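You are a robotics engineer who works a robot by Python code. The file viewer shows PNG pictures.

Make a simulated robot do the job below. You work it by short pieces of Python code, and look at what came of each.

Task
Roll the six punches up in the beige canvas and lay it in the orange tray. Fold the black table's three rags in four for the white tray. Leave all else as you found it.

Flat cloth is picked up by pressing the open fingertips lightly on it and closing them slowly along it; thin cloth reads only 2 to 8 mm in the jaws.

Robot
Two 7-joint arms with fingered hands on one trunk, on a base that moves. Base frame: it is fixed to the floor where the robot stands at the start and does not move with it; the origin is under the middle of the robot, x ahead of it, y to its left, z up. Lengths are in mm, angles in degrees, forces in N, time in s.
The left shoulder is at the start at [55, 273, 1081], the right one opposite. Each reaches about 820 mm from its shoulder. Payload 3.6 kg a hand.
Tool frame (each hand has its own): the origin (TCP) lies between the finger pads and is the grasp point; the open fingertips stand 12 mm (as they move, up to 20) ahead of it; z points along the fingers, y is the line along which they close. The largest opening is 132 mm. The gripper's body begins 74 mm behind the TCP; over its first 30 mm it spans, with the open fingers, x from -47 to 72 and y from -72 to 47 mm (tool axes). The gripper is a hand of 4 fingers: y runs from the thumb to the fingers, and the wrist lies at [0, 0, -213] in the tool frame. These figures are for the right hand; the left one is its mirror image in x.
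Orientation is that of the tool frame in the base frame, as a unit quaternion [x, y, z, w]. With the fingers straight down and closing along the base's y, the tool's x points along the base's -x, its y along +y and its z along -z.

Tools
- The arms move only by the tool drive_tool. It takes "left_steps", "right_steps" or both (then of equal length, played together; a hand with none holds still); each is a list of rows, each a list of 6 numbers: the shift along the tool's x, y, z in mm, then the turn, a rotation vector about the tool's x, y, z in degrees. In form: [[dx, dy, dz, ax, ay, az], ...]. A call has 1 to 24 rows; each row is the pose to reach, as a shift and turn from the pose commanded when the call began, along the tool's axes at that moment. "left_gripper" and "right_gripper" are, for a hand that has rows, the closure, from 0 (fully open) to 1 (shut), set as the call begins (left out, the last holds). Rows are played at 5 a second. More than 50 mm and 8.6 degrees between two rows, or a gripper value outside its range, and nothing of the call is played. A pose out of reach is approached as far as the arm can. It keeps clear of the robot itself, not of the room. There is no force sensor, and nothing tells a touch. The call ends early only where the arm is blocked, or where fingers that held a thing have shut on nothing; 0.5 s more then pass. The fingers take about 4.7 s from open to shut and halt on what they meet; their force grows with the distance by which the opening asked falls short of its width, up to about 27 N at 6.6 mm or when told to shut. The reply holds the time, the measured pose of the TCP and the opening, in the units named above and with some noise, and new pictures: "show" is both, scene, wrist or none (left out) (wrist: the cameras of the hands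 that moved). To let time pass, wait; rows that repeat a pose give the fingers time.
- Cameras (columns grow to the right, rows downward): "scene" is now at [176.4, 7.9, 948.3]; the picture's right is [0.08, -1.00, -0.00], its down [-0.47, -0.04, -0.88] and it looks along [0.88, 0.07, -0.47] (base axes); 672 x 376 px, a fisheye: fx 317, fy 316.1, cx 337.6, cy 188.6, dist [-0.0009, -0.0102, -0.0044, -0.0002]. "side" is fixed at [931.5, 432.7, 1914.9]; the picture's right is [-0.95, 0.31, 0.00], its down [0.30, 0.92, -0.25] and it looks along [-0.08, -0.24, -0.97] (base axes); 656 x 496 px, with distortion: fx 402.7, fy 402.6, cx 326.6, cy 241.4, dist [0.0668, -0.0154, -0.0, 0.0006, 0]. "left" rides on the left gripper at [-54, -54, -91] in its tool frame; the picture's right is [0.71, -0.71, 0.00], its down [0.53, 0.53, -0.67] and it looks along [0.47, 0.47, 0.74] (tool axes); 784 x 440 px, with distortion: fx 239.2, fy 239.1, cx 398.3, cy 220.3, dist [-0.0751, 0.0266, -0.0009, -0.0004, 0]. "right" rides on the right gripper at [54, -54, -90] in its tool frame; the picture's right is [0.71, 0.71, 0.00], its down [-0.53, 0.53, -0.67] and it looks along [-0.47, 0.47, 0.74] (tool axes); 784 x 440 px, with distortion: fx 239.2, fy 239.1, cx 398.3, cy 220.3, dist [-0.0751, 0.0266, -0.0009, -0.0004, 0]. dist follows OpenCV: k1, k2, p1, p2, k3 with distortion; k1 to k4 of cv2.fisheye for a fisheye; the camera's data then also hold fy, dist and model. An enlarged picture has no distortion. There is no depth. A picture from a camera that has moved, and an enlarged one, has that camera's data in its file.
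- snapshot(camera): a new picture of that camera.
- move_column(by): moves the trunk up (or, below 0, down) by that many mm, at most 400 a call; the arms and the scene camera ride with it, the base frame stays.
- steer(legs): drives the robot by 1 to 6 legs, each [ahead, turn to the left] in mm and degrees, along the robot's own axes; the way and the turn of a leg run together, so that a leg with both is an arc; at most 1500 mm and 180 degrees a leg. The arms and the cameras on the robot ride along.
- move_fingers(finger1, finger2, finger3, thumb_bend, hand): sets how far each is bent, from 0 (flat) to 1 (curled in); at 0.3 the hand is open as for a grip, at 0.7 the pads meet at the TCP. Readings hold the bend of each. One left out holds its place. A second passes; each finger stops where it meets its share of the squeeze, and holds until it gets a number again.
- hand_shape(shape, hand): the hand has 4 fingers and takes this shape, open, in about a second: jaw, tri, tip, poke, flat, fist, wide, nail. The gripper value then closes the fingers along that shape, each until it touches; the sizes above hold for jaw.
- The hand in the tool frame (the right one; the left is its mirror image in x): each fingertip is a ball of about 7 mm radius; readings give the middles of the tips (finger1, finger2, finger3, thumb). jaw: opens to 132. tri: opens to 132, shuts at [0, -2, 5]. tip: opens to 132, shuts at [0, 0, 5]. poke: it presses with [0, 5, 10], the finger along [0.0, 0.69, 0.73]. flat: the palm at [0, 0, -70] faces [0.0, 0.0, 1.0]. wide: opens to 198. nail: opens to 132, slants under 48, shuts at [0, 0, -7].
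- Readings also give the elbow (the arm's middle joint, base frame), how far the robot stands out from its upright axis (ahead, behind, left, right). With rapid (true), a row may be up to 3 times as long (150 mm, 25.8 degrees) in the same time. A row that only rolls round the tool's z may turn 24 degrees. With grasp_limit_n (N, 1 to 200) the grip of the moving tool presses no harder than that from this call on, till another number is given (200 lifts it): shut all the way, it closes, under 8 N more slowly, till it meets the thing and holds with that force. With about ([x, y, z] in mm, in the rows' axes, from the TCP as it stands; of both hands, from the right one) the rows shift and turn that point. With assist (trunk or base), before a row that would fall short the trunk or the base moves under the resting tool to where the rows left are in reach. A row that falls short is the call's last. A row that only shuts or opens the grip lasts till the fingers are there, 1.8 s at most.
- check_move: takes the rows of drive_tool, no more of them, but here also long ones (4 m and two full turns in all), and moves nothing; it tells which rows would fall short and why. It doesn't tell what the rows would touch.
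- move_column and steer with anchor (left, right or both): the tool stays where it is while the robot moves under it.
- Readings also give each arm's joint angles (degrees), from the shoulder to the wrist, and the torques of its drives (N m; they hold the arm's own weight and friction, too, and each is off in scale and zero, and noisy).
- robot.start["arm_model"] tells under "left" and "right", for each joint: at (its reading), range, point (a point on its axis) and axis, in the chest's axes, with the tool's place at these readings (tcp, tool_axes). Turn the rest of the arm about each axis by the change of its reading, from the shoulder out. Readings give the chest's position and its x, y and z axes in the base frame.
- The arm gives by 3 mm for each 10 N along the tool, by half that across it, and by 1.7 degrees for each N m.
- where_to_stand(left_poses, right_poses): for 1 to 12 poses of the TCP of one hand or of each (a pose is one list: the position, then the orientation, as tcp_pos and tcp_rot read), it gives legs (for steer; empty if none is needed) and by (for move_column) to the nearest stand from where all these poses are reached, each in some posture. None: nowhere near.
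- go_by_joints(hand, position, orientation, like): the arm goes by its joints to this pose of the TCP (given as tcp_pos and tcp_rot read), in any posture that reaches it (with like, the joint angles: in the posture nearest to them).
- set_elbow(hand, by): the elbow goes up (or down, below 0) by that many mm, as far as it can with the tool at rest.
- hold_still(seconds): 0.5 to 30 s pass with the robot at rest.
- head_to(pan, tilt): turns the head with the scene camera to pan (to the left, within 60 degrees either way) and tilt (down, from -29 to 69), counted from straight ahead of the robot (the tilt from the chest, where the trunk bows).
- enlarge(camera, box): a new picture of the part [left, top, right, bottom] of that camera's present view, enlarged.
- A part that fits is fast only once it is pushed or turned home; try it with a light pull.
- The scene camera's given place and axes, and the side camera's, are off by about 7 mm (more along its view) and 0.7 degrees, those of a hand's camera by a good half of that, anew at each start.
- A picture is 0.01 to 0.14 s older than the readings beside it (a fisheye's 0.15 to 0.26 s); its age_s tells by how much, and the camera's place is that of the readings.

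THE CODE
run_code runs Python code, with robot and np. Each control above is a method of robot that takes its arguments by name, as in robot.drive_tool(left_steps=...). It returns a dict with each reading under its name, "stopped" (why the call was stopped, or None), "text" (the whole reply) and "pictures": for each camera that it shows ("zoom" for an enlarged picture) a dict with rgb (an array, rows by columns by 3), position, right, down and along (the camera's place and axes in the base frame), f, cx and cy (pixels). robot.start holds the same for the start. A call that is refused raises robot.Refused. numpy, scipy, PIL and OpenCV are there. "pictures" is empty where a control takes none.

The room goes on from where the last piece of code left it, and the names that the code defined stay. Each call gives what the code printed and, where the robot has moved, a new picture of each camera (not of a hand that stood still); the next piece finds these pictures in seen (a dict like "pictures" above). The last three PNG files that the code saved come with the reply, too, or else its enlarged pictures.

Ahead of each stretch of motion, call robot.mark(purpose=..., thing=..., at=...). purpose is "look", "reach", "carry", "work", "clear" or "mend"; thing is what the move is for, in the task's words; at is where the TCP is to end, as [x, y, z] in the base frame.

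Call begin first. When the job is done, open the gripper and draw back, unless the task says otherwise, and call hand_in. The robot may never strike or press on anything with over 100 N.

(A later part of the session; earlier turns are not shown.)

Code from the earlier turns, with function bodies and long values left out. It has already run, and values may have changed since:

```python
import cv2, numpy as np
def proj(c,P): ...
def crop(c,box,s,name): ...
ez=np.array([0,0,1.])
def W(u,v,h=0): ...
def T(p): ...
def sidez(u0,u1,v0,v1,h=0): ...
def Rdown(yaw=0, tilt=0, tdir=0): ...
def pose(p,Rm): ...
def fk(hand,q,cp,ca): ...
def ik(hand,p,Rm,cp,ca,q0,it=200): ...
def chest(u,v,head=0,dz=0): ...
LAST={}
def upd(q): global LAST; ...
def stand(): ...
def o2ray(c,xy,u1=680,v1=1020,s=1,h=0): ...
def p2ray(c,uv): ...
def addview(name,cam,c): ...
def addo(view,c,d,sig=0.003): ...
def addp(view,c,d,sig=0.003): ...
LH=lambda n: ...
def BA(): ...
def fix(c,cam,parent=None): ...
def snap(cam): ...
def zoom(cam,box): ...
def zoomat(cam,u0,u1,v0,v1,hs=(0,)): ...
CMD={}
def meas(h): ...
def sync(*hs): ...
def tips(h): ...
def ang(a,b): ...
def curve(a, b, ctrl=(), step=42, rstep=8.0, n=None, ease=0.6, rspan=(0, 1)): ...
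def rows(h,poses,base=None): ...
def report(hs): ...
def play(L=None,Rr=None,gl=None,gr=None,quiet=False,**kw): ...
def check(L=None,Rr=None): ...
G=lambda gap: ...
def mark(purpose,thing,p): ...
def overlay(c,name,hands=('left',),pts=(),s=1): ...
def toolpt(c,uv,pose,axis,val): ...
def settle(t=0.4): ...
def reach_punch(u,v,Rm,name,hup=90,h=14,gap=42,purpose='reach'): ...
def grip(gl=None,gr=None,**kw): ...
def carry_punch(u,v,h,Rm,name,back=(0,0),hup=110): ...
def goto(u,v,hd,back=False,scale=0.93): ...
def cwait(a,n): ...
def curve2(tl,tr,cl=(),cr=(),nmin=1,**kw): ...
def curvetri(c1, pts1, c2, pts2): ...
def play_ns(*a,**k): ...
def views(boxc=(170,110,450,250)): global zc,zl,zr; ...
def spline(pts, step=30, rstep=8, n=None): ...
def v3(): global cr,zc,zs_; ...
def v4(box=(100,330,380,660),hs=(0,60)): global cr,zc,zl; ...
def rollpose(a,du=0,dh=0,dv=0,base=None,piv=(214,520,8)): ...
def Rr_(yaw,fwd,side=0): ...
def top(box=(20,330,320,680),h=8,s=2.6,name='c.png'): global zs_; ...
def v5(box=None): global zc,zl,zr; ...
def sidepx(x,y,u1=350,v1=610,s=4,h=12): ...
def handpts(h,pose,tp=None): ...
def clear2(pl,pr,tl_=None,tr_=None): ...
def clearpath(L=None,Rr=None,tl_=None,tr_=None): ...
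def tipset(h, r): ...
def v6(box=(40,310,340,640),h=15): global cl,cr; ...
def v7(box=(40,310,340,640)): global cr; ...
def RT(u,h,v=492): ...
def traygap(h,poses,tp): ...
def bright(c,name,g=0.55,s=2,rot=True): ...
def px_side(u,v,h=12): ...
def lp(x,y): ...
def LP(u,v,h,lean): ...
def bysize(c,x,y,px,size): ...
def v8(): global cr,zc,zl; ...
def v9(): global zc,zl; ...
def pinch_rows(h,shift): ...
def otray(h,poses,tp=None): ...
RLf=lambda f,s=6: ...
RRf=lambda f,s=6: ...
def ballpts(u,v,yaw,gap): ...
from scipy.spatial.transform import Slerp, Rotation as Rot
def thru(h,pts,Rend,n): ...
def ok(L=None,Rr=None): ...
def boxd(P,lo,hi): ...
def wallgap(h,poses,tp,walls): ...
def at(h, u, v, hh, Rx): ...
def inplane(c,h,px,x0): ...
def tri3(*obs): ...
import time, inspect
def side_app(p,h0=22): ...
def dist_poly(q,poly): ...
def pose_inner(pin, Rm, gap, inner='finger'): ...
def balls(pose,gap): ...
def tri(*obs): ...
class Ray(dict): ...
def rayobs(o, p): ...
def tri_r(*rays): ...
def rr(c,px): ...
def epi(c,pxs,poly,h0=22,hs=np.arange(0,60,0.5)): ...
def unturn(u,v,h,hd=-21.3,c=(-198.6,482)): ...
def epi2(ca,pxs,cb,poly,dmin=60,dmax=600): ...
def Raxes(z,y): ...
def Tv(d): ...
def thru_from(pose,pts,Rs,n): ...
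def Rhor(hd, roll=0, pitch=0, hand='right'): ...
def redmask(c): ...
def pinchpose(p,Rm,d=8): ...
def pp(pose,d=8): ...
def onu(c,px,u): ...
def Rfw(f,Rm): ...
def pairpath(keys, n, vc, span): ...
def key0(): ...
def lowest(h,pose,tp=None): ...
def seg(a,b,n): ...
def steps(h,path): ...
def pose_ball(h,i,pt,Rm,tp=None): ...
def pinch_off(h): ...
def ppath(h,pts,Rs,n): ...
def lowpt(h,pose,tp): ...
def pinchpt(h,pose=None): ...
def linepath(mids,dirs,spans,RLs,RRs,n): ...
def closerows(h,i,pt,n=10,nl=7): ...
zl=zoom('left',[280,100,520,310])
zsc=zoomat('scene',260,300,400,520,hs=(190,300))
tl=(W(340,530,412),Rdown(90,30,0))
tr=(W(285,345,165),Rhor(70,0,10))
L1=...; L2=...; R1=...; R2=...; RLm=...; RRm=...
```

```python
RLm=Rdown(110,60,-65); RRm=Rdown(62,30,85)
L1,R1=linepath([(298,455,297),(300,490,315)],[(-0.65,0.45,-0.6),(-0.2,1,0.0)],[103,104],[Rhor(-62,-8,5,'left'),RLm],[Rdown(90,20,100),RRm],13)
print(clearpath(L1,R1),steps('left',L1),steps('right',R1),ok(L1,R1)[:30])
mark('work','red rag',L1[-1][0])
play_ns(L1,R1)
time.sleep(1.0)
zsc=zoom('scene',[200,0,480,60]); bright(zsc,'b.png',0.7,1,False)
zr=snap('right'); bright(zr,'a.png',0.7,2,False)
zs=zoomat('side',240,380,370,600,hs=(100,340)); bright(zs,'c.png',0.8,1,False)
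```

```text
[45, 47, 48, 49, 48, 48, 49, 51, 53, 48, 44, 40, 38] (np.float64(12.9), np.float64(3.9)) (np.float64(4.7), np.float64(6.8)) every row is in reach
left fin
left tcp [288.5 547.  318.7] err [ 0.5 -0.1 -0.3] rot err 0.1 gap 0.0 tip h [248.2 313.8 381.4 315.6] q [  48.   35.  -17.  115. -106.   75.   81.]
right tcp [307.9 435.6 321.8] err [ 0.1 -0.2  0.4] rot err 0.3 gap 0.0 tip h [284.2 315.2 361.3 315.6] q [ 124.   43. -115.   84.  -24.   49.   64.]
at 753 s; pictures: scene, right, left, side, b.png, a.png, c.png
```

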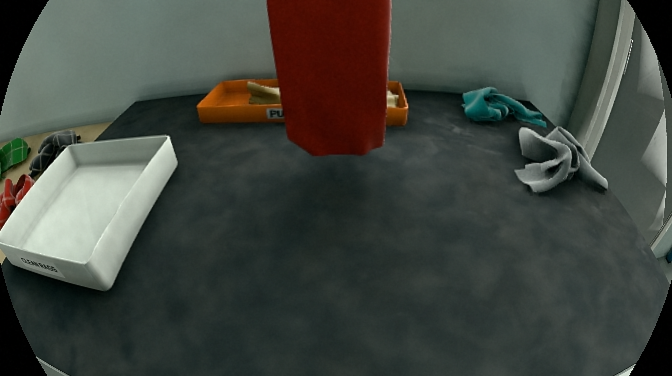

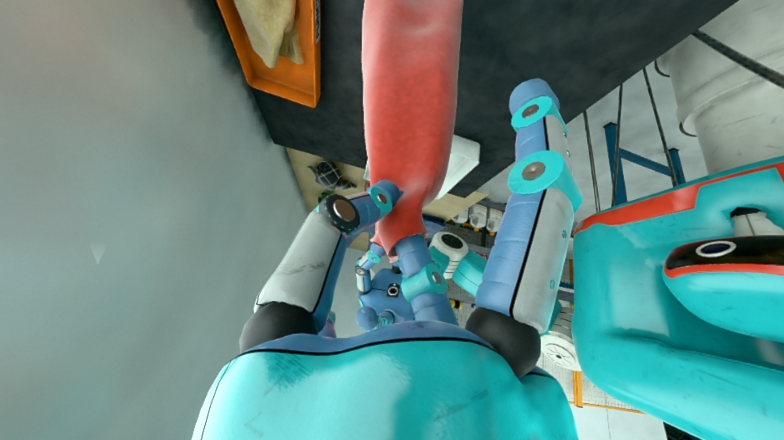

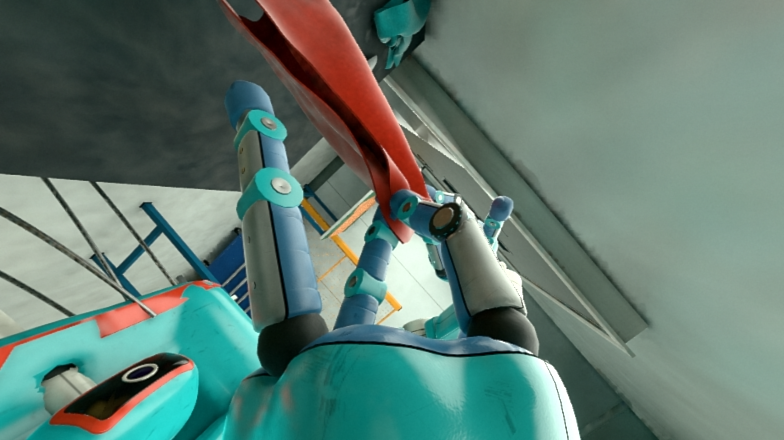

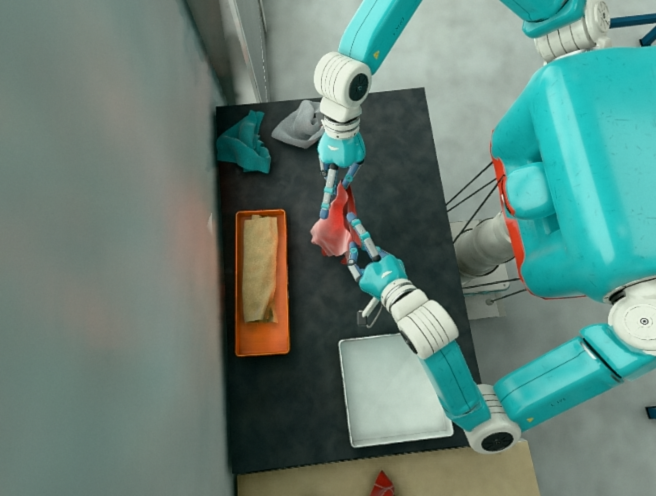

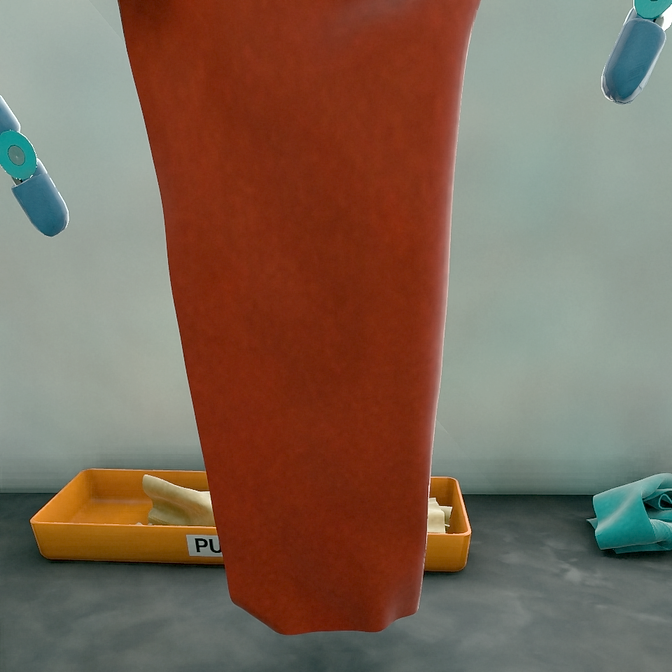

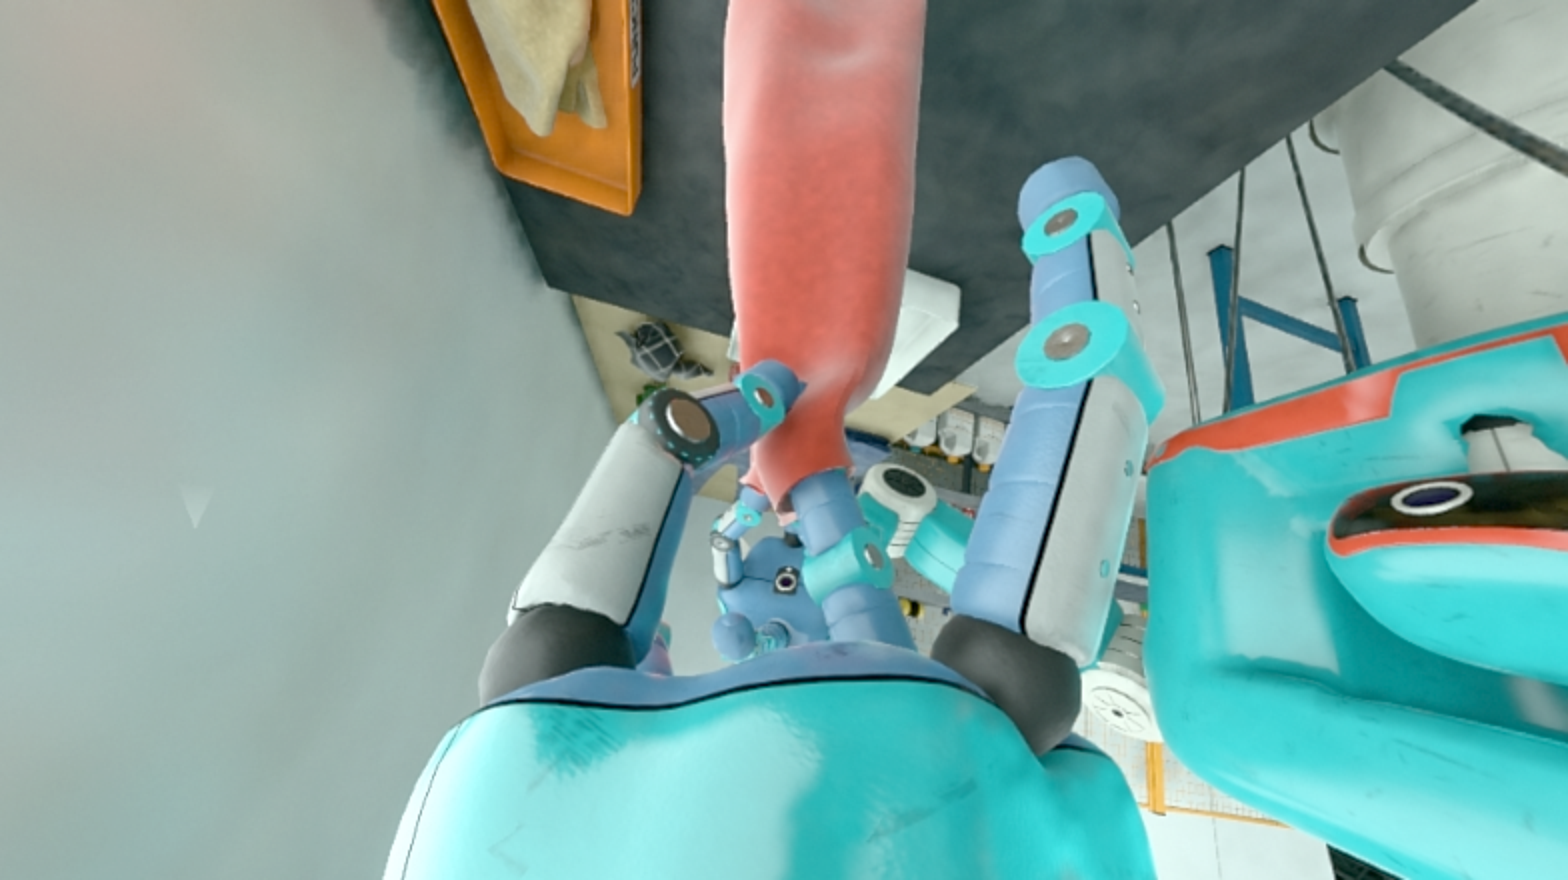

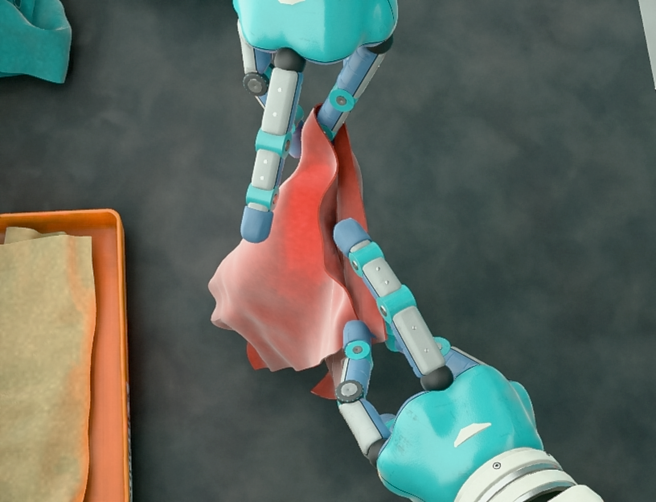

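```python
tl=(W(320,520,410),Rdown(-30,15,-30)); tr=(W(280,350,165),Rhor(70,5,5))
pr,Rr0=CMD['right']; zr_=Rr0.apply([0,0,1])
R2=[(pr-zr_*d,Rr0) for d in (0,0,3,10,22)]
R2+=curve(R2[-1],tr,ctrl=[W(295,310,330)],n=21,ease=0.4)
L2=[CMD['left']]*4+curve(CMD['left'],tl,ctrl=[W(300,560,380)],n=22,ease=0.3)
print(clearpath(L2,R2),steps('left',L2),steps('right',R2)); print(ok(L2[3:],R2[3:])[:300])
```

```text
[32, 32, 33, 33, 38, 46, 54, 63, 73, 84, 95, 106, 117, 128, 138, 144, 150, 156, 162, 168, 175, 181, 187, 193, 200, 206] (np.float64(5.1), np.float64(7.1)) (np.float64(12.0), np.float64(2.9))
every row is in reach
left fingertips at the last pose, as now bent (base frame): [[898.0, 198.0, 1276.0], [845.0, 253.0, 1248.0], [786.0, 298.0, 1233.0], [838.0, 247.0, 1251.0]]
right fingertips at the last pose, as now bent (base frame): [[758.0, 94.0, 937.0], [768.0, 100.0, 1011.0], [775.0, 95.0,
at 753 s; pictures: scene, side
```

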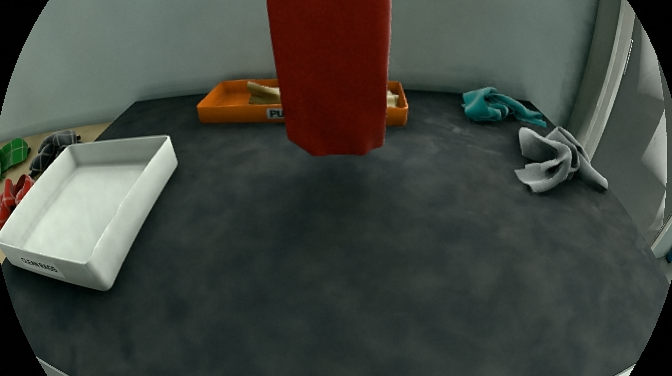

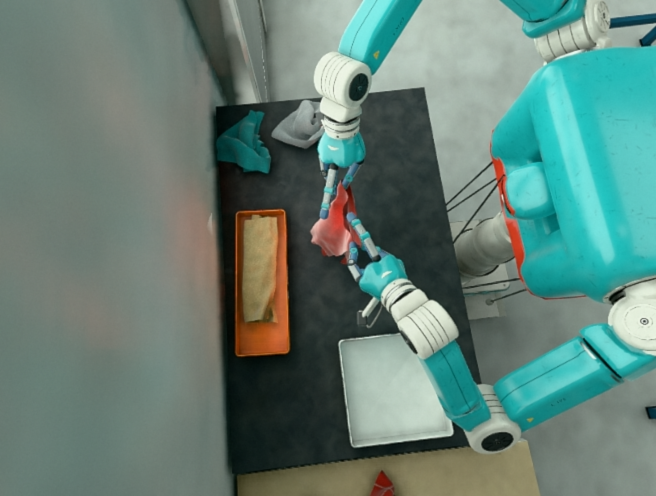

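```python
R2=[(pr-zr_*d+ez*h,Rr0) for d,h in ((0,4),(0,14),(3,28),(10,42),(22,52))]
R2+=curve(R2[-1],tr,ctrl=[W(295,300,400)],n=22,ease=0.4)
pl,Rl=CMD['left']; L2=[(pl+ez*h,Rl) for h in (4,14,28,44,58)]
L2+=curve(L2[-1],tl,ctrl=[W(295,550,420)],n=22,ease=0.3)
print(min(clearpath(L2,R2)),steps('left',L2),steps('right',R2)); print(ok(L2[4:],R2[4:])[:30])
mark('work','red rag',tl[0])
play_ns(L2,R2,gr=G(38))
time.sleep(2.5)
zsc=zoomat('scene',260,380,400,620,hs=(60,260)); bright(zsc,'a.png',0.7,1,False)
zl=zoom('left',[340,30,560,260]); bright(zl,'b.png',0.9,1,False)
zr=zoom('right',[300,30,540,260]); bright(zr,'c.png',0.8,1,False)
```

```text
32 (np.float64(16.0), np.float64(7.1)) (np.float64(21.3), np.float64(2.8))
every row is in reach
left fin
left tcp [321.  520.1 409.9] err [ 1.   0.1 -0.1] rot err 0.4 gap 0.0 tip h [431.4 401.1 386.5 405.9] q [104.  33. -55.  73. -89. 102. -56.]
right tcp [279.7 350.1 165.6] err [-0.3  0.1  0.6] rot err 0.2 gap 38.8 tip h [ 71.  167.5 258.4 161.9] q [ 38.  59. -57. 104. -12.  20. -12.]
at 762 s; pictures: scene, right, left, side, a.png, b.png, c.png
```

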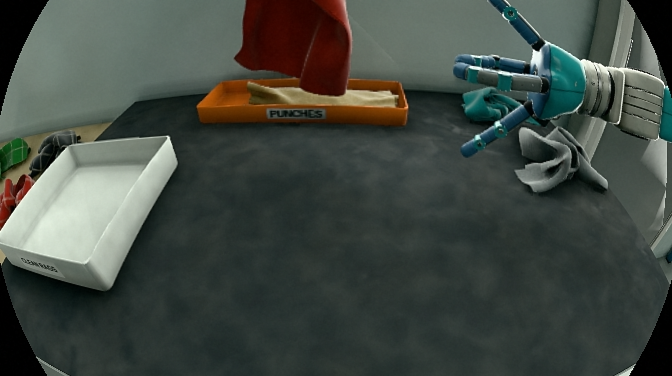

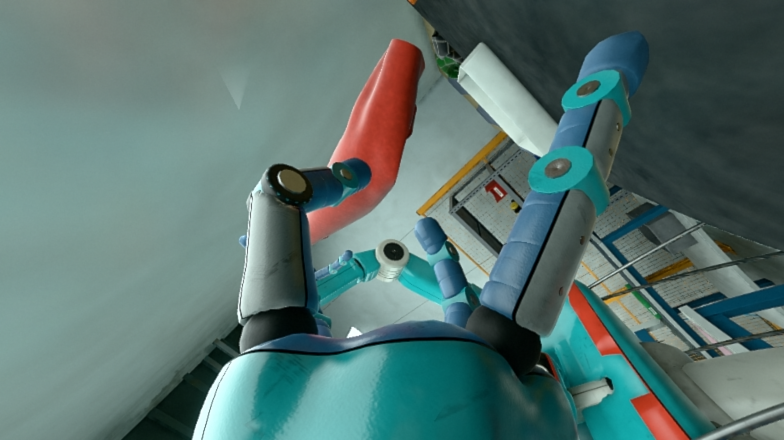

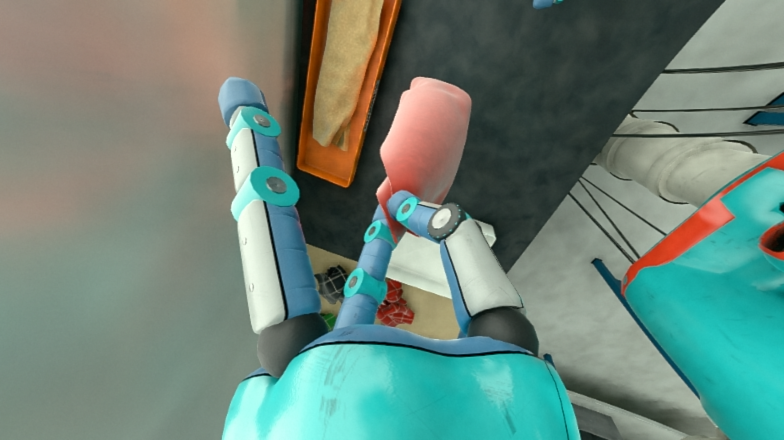

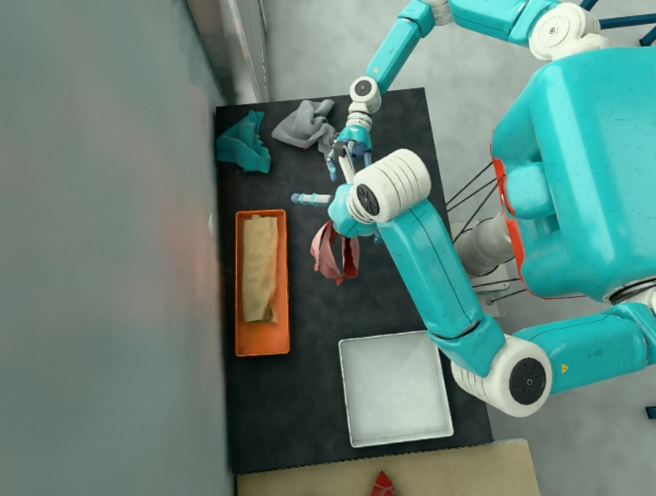

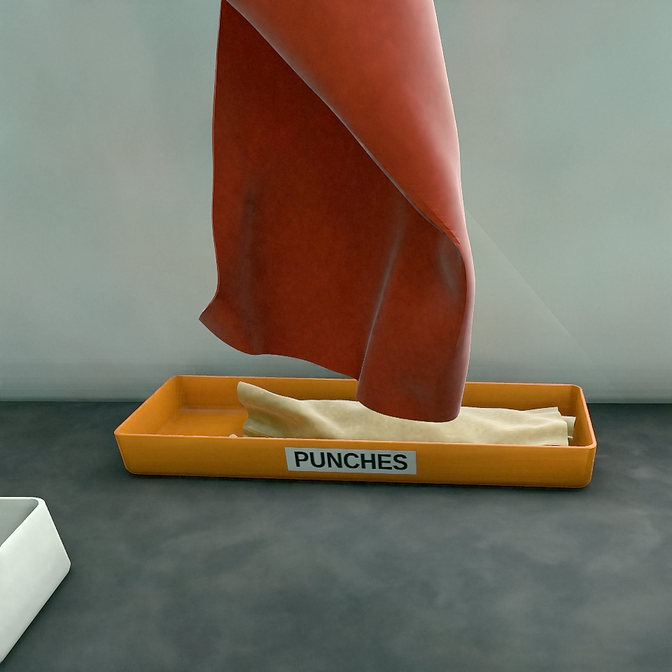

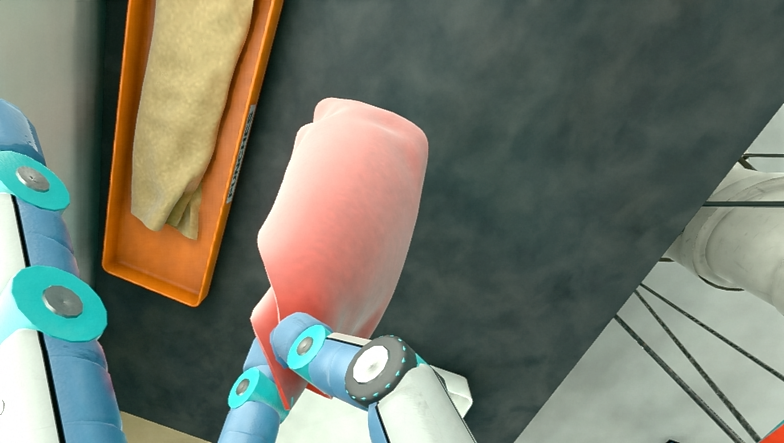

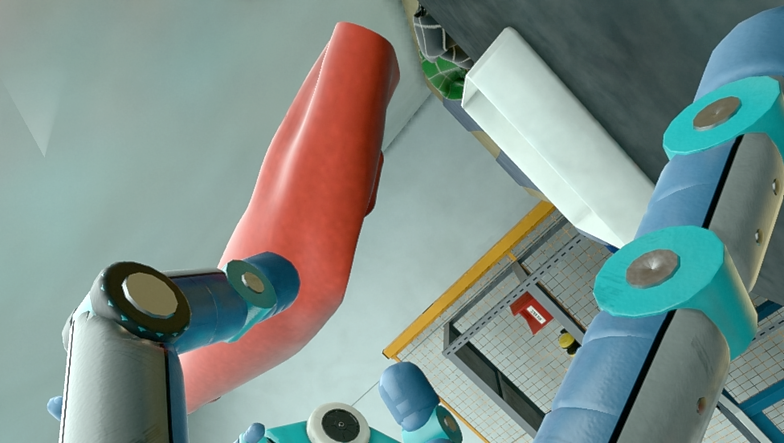

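```python
upd(robot.head_to(pan=0,tilt=5))
zsc=zoomat('scene',300,340,430,620,hs=(120,480)); bright(zsc,'a.png',0.7,1,False)
zs=zoom('side',[295,205,385,295]); bright(zs,'c.png',0.8,1,False)
```

```text
at 764 s; pictures: scene, side, a.png, c.png
```

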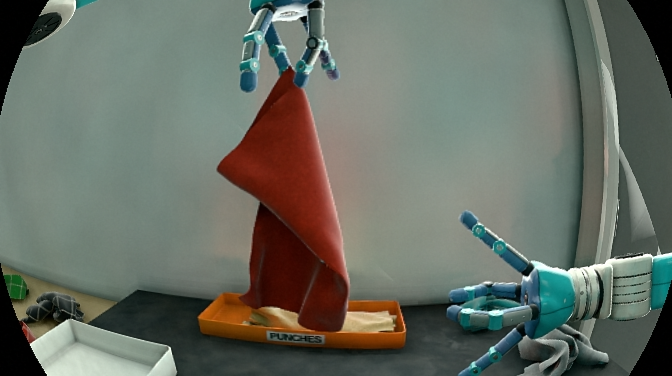

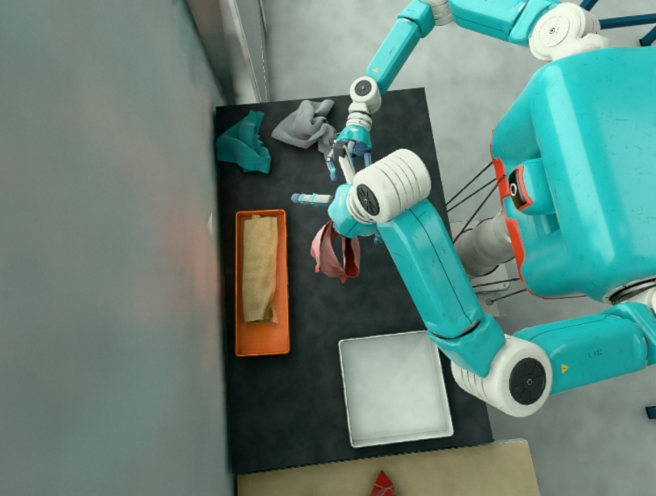

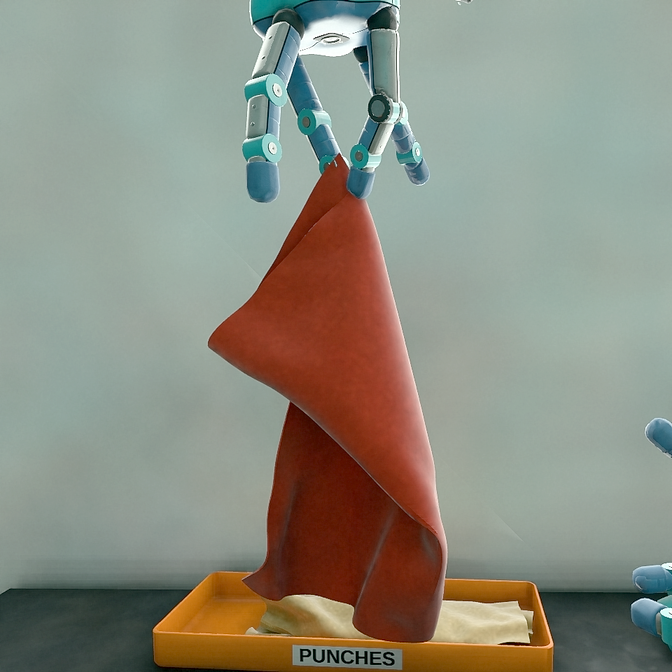

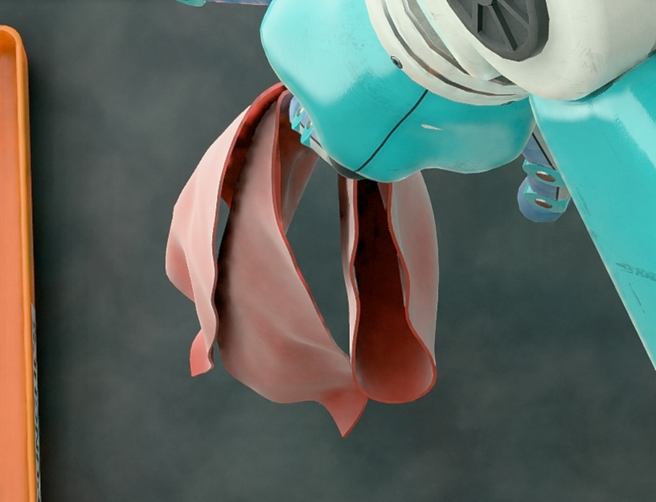

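```python
zsc=zoom('scene',[255,50,335,130]); bright(zsc,'a.png',0.7,1,False)
zl=zoom('left',[365,170,445,255]); bright(zl,'b.png',0.8,1,False)
zr=zoom('right',[285,190,365,270]); bright(zr,'c.png',0.8,1,False)
print(LAST['left_fingertips'])
```

```text
[[-83.2, 0.0, 0.2], [0.0, 4.8, 9.1], [75.0, 0.2, 4.0], [0.3, -2.3, 4.0]]
at 764 s; pictures: a.png, b.png, c.png
```

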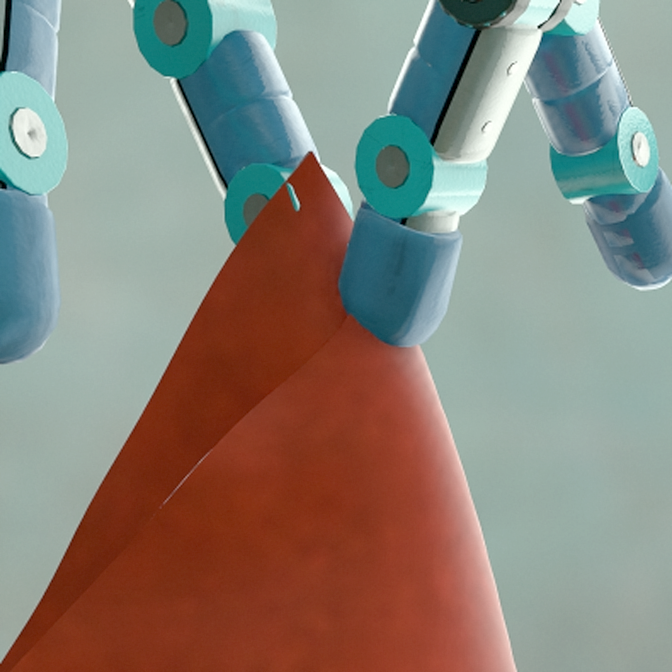

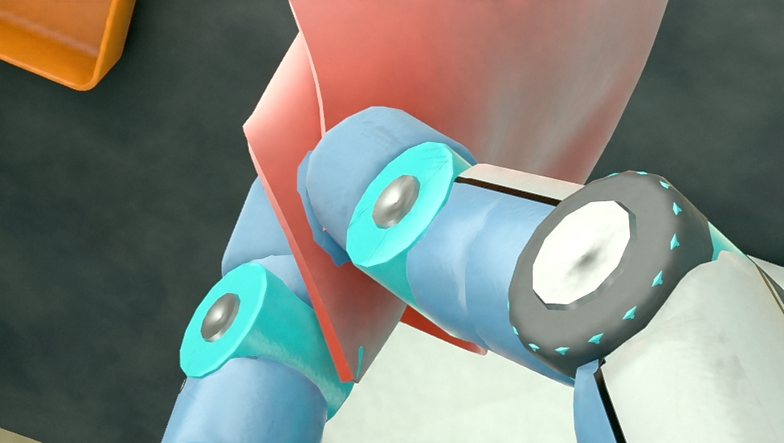

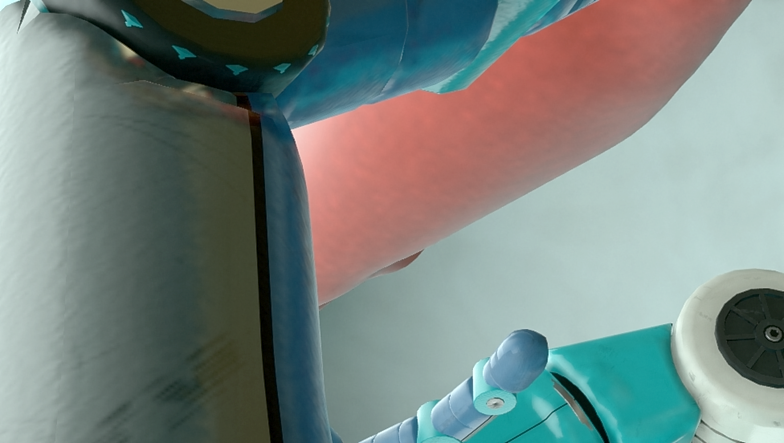

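```python
tl=(W(300,545,405),Rdown(118,22,-75)); tr=(W(235,370,290),Rhor(72,-10,12))
L,Rr=curve2(tl,tr,rstep=6)
print(len(L),min(clearpath(L,Rr)),ok(L,Rr)[:30])
mark('reach','red rag',tr[0])
play_ns(L,Rr,gr=G(60))
time.sleep(2.5)
zsc=zoomat('scene',250,320,430,620,hs=(120,430)); bright(zsc,'a.png',0.7,1,False)
zl=zoom('left',[300,0,560,260]); bright(zl,'b.png',0.8,1,False)
zr=zoom('right',[280,30,540,290]); bright(zr,'c.png',0.8,1,False)
```

```text
28 110 every row is in reach
left fin
left tcp [300.8 544.9 404.7] err [ 0.8 -0.1 -0.3] rot err 0.3 gap 0.0 tip h [374.3 395.6 428.2 399.5] q [101.  45. -60.  81. -70.  89.  90.]
right tcp [234.8 369.4 290.6] err [-0.2 -0.6  0.6] rot err 0.4 gap 60.4 tip h [199.8 284.1 381.5 296.1] q [ 66.  76. -72. 126. -16.   7.  -0.]
at 772 s; pictures: scene, right, left, side, a.png, b.png, c.png
```

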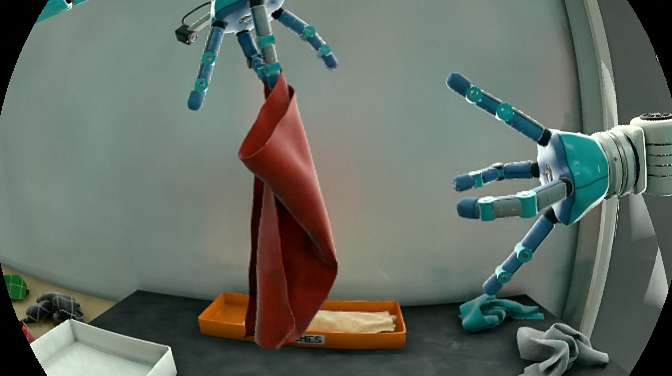

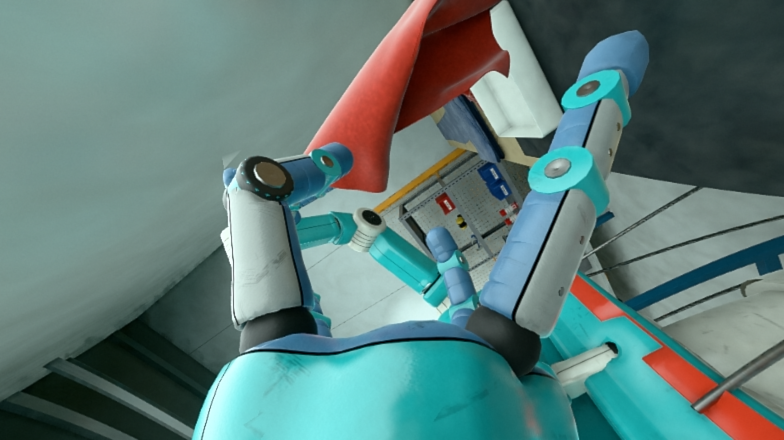

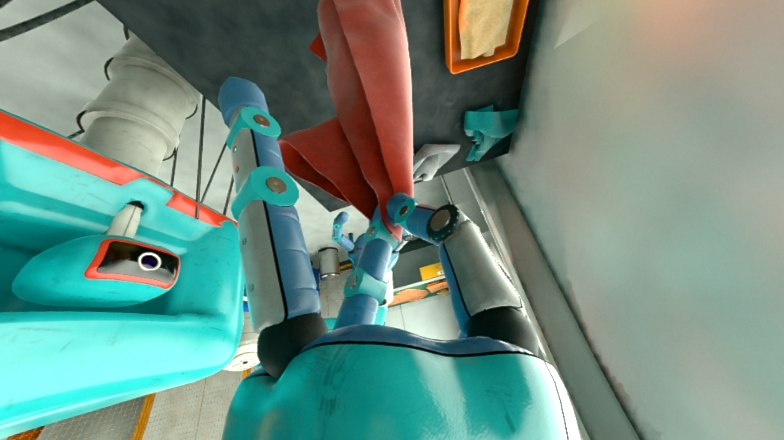

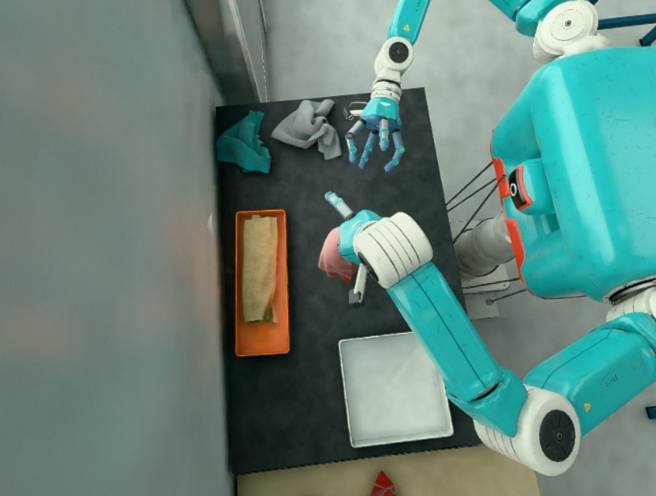

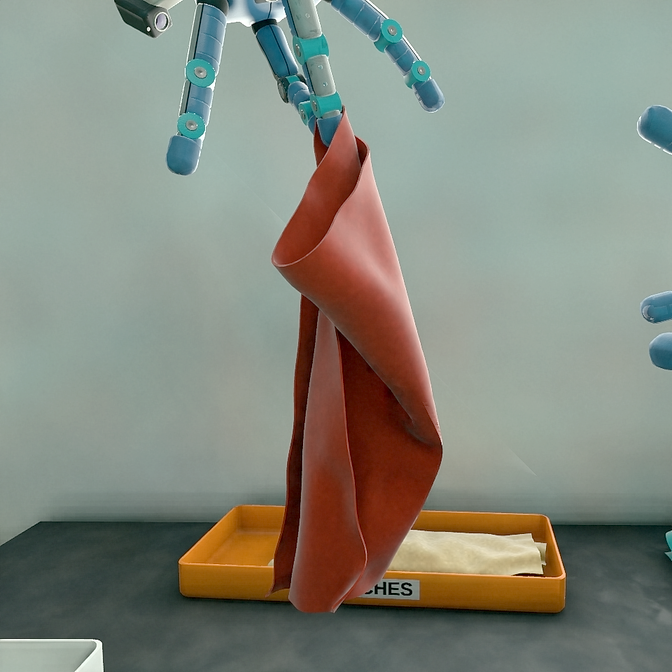

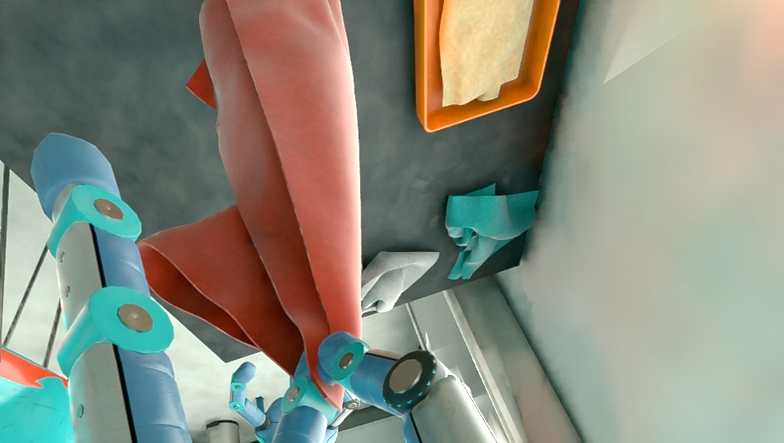

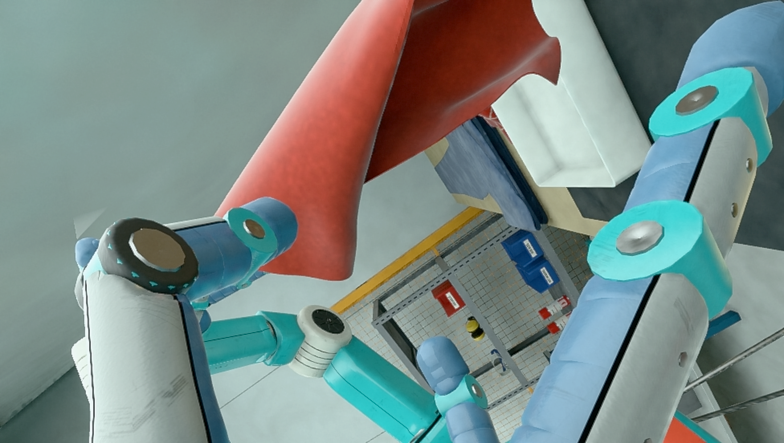

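```python
print(tri_r(rr(zsc,(281,266)),rr(zr,(348,279))),tri_r(rr(zsc,(276,263)),rr(zl,(138,243))))
print('K2 side hem'); epi2(zsc,[(290,264),(305,255),(325,232),(345,200),(358,175),(361,150)],zl,[(138,243),(143,275),(175,300),(215,330),(250,350),(290,372)],200,400)
print('K1 side hem'); epi2(zsc,[(273,255),(282,232),(300,203),(315,172),(335,135)],zl,[(138,243),(160,252),(185,283),(225,310),(255,345),(295,385)],200,400)
print('fold'); epi2(zsc,[(300,292),(335,330),(375,375),(410,415)],zr,[(352,270),(358,215),(370,160),(390,80),(412,0)],200,400)
print(pinchpt('left'))
```

```text
(array([222.7, 547.4, 321.5]), [5.5, 5.5]) (array([228.9, 551.4, 318.1]), [1.5, 1.5])
K2 side hem
(290, 264) 0.1 [226.1 545.4 317. ]
(305, 255) 0.0 [221.6 537.2 321. ]
(325, 232) 0.1 [229.5 529.9 331.9]
(345, 200) 0.3 [243.1 522.9 348.3]
(358, 175) 0.2 [256.5 518.7 362.7]
(361, 150) 0.3 [271.2 519.4 378.5]
K1 side hem
(273, 255) 7.1 [231.  554.8 321.3]
(282, 232) 0.0 [241.3 553.5 332.7]
(300, 203) 0.1 [249.1 546.6 347.6]
(315, 172) 0.3 [264.  542.5 365.6]
(335, 135) 0.3 [275.7 534.1 387.5]
fold
(300, 292) 0.2 [243.5 545.9 303.5]
(335, 330) 0.2 [263.2 533.  282.5]
(375, 375) 0.1 [285.5 514.8 253.7]
(410, 415) 0.2 [307.7 496.  223.9]
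[298.4 541.1 397.9]
at 772 s; pictures: none, as the robot has not moved
```

```python
Rz62=Rot.from_rotvec(np.radians(62)*ez)
tl=(W(355,490,380),Rdown(180,20,-40)); tr=(W(245,365,305),Rhor(42,-12,10))
L,Rr=curve2(tl,tr,rstep=5)
print(len(L),min(clearpath(L,Rr)),ok(L,Rr)[:300])
```

```text
14 98 every row is in reach
left fingertips at the last pose, as now bent (base frame): [[789.0, 228.0, 1204.0], [869.0, 206.0, 1218.0], [940.0, 200.0, 1242.0], [869.0, 214.0, 1222.0]]
right fingertips at the last pose, as now bent (base frame): [[722.0, 85.0, 1060.0], [719.0, 147.0, 1143.0], [732.0, 136.
at 772 s; pictures: scene, side
```

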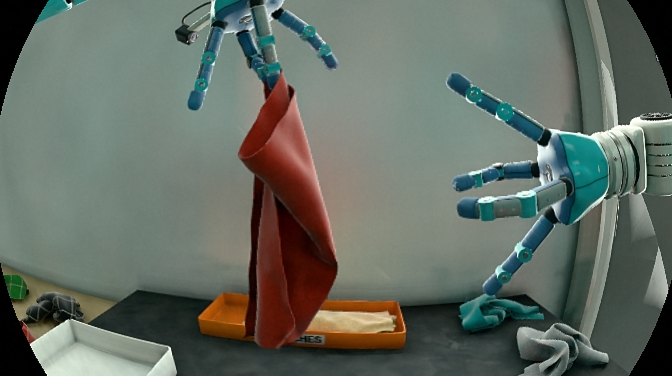

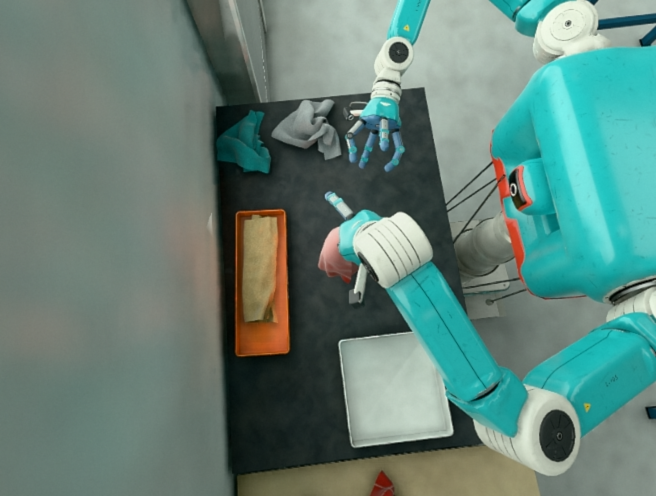

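```python
mark('reach','red rag',tr[0])
play_ns(L,Rr,gr=G(52))
time.sleep(2.5)
zsc=zoomat('scene',290,370,390,520,hs=(230,400)); bright(zsc,'a.png',0.7,1,False)
zl=zoom('left',[240,80,460,260]); bright(zl,'b.png',0.8,1,False)
zr=zoom('right',[280,80,520,290]); bright(zr,'c.png',0.8,1,False)
```

```text
left tcp [356.  489.6 380. ] err [ 1.  -0.4  0. ] rot err 0.4 gap 0.0 tip h [357.5 371.7 396.4 374.7] q [108.  33. -72.  68. -80.  83. 150.]
right tcp [244.5 364.5 305.4] err [-0.5 -0.5  0.4] rot err 0.1 gap 52.8 tip h [215.4 298.2 396.  311.3] q [ 76.  73. -82. 143.  -6. -44.  -4.]
at 776 s; pictures: scene, right, left, side, a.png, b.png, c.png
```

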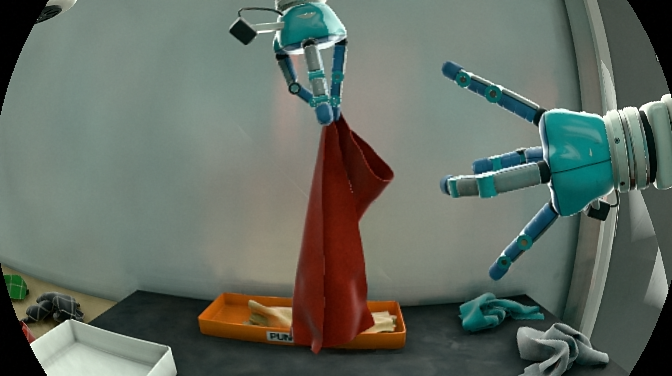

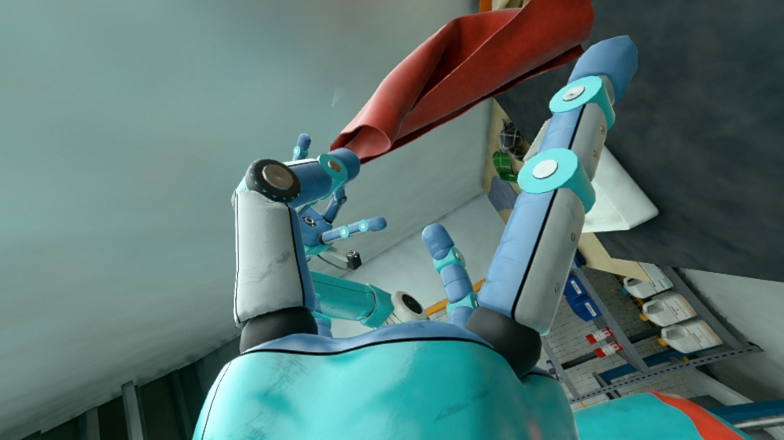

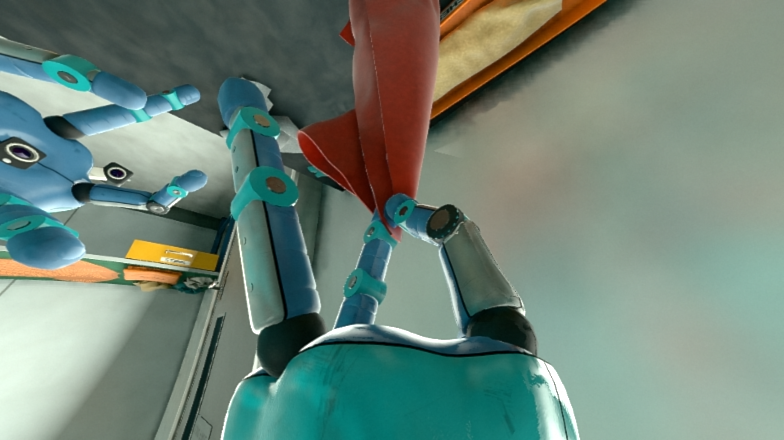

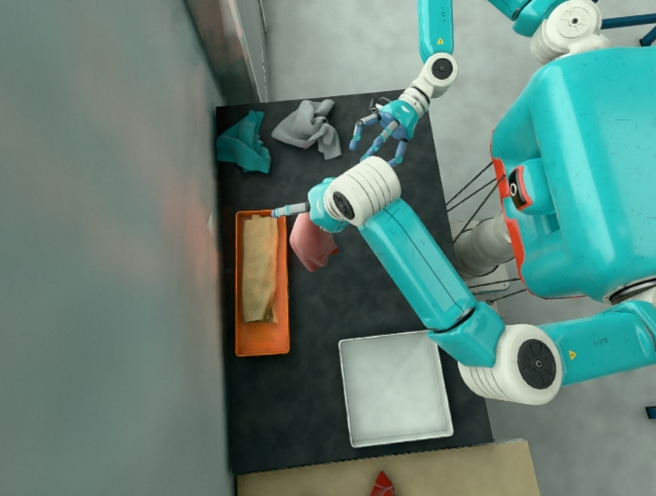

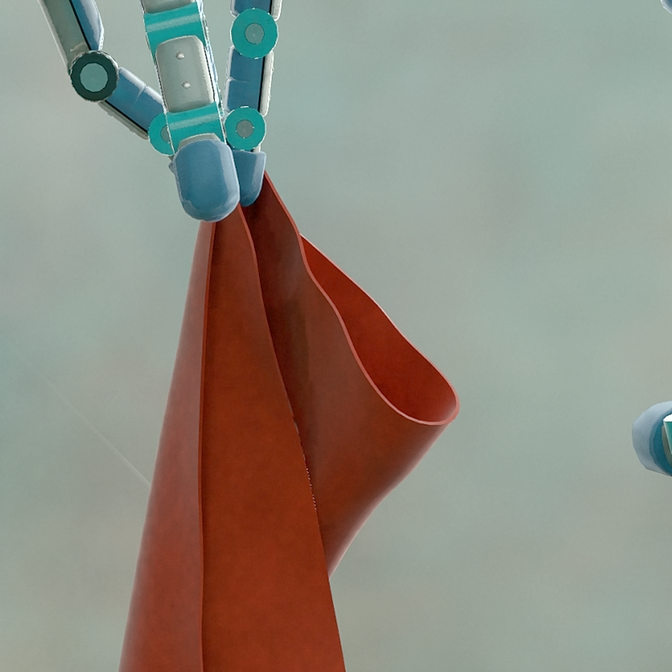

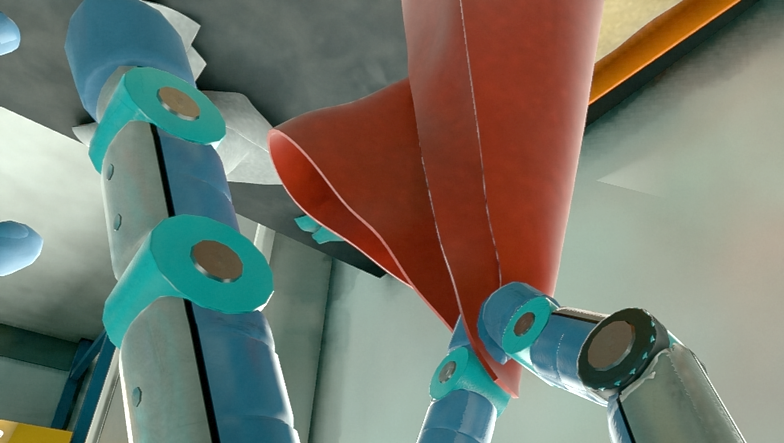

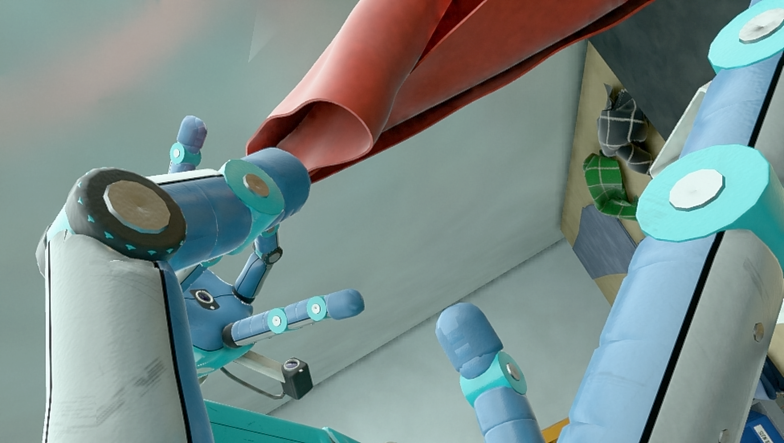

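```python
print(tri_r(rr(zsc,(440,424)),rr(zl,(277,130))),tri_r(rr(zsc,(440,424)),rr(zr,(360,120))),tri_r(rr(zl,(277,130)),rr(zr,(360,120))))
rh=[(258,150),(268,120),(290,115),(312,102),(335,104),(360,120),(372,140),(362,158),(340,165),(312,172)]
epi2(zsc,[(345,325),(365,378),(395,412),(420,423),(445,422),(458,405),(440,375),(400,335),(350,280)],zr,rh,280,420)
print('fold'); epi2(zsc,[(425,450),(395,490),(360,535),(335,570)],zl,[(277,130),(300,115),(345,103),(410,78)],280,420)
```

```text
(array([320.2, 421.7, 292. ]), [1.2, 1.2]) (array([320. , 420.6, 295. ]), [2.2, 2.2]) (array([320.7, 424.9, 296.1]), [2.2, 2.2])
(345, 325) 0.1 [326.5 448.8 322.1]
(365, 378) 0.2 [347.  440.8 305.8]
(395, 412) 4.9 [317.8 434.5 296.4]
(420, 423) 11.0 [313.7 427.7 293.4]
(445, 422) 8.4 [310.2 421.  294. ]
(458, 405) 0.1 [321.2 415.4 298.4]
(440, 375) 0.1 [335.7 418.6 307. ]
(400, 335) 0.0 [318.  433.3 319. ]
(350, 280) 0.1 [362.6 444.6 337.8]
fold
(425, 450) 0.6 [323.8 424.6 284.7]
(395, 490) 0.1 [338.  431.8 270.9]
(360, 535) 0.4 [353.9 441.2 254. ]
(335, 570) 31.9 [358.4 449.  241.5]
at 776 s; pictures: none, as the robot has not moved
```

```python
tp=tipset('right',[95,33,95,33])
for roll in (-30,25,35):
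    Rg=Rhor(40,roll,6); p2=pinchpose((342,438,295),Rg,6); p1=(p2[0]-45*Rg.apply([0,0,1]),Rg)
    Rr=curve(CMD['right'],p1,step=22,rstep=6)+seg(p1,p2,3)
    print(roll,clearpath([CMD['left']]*len(Rr),Rr,None,tp),ok(None,Rr)[:30])
```

```text
-30 [84, 66, 48, 34, 24, 19, 19] every row is in reach
right fi
25 [97, 90, 81, 72, 65, 59, 53, 45, 38, 34] every row is in reach
right fi
35 [98, 93, 86, 78, 71, 65, 60, 56, 52, 43, 36, 31] every row is in reach
right fi
at 776 s; pictures: scene, side
```

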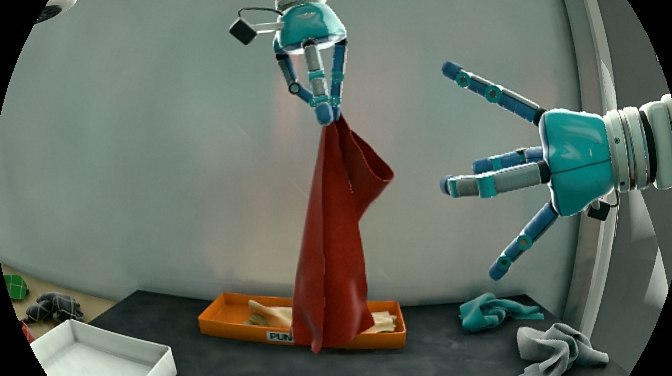

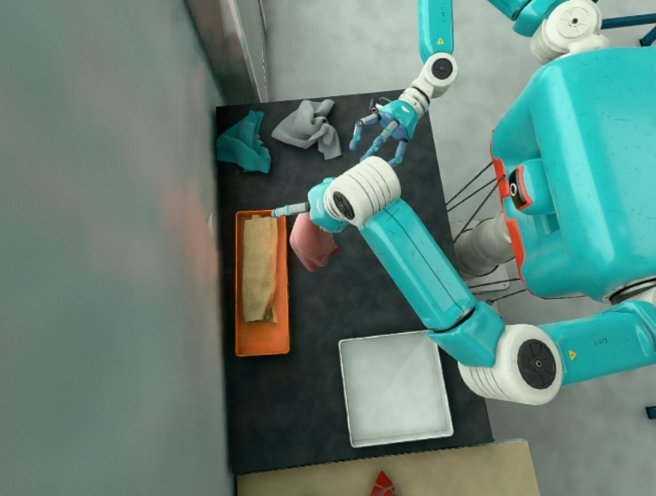

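```python
Rg=Rhor(40,-20,4); p2=pinchpose((341,438,295),Rg,6); p1=(p2[0]-45*Rg.apply([0,0,1]),Rg)
Rr=curve(CMD['right'],p1,step=22,rstep=6)+seg(p1,p2,3)
print(clearpath([CMD['left']]*len(Rr),Rr,None,tp))
mark('reach','red rag',p2[0])
play(None,Rr); print(T(tips('right')))
zsc=zoomat('scene',290,370,390,520,hs=(230,400)); bright(zsc,'a.png',0.7,1,False)
zl=zoom('left',[240,80,460,260]); bright(zl,'b.png',0.8,1,False)
zr=zoom('right',[280,100,520,310]); bright(zr,'c.png',0.8,1,False)
```

```text
[86, 72, 58, 47, 39, 34, 22]
right tcp [336.2 434.2 296.1] err [-0.2  0.   0.7] rot err 0.2 gap 52.8 tip h [207.5 285.1 383.6 307. ] q [ 77.  53. -83. 120. -15. -44.  -7.]
[[345.7 400.1 207.5]
 [320.1 459.4 285.1]
 [314.9 458.1 383.6]
 [360.8 414.7 307. ]]
at 778 s; pictures: scene, right, side, a.png, b.png, c.png
```

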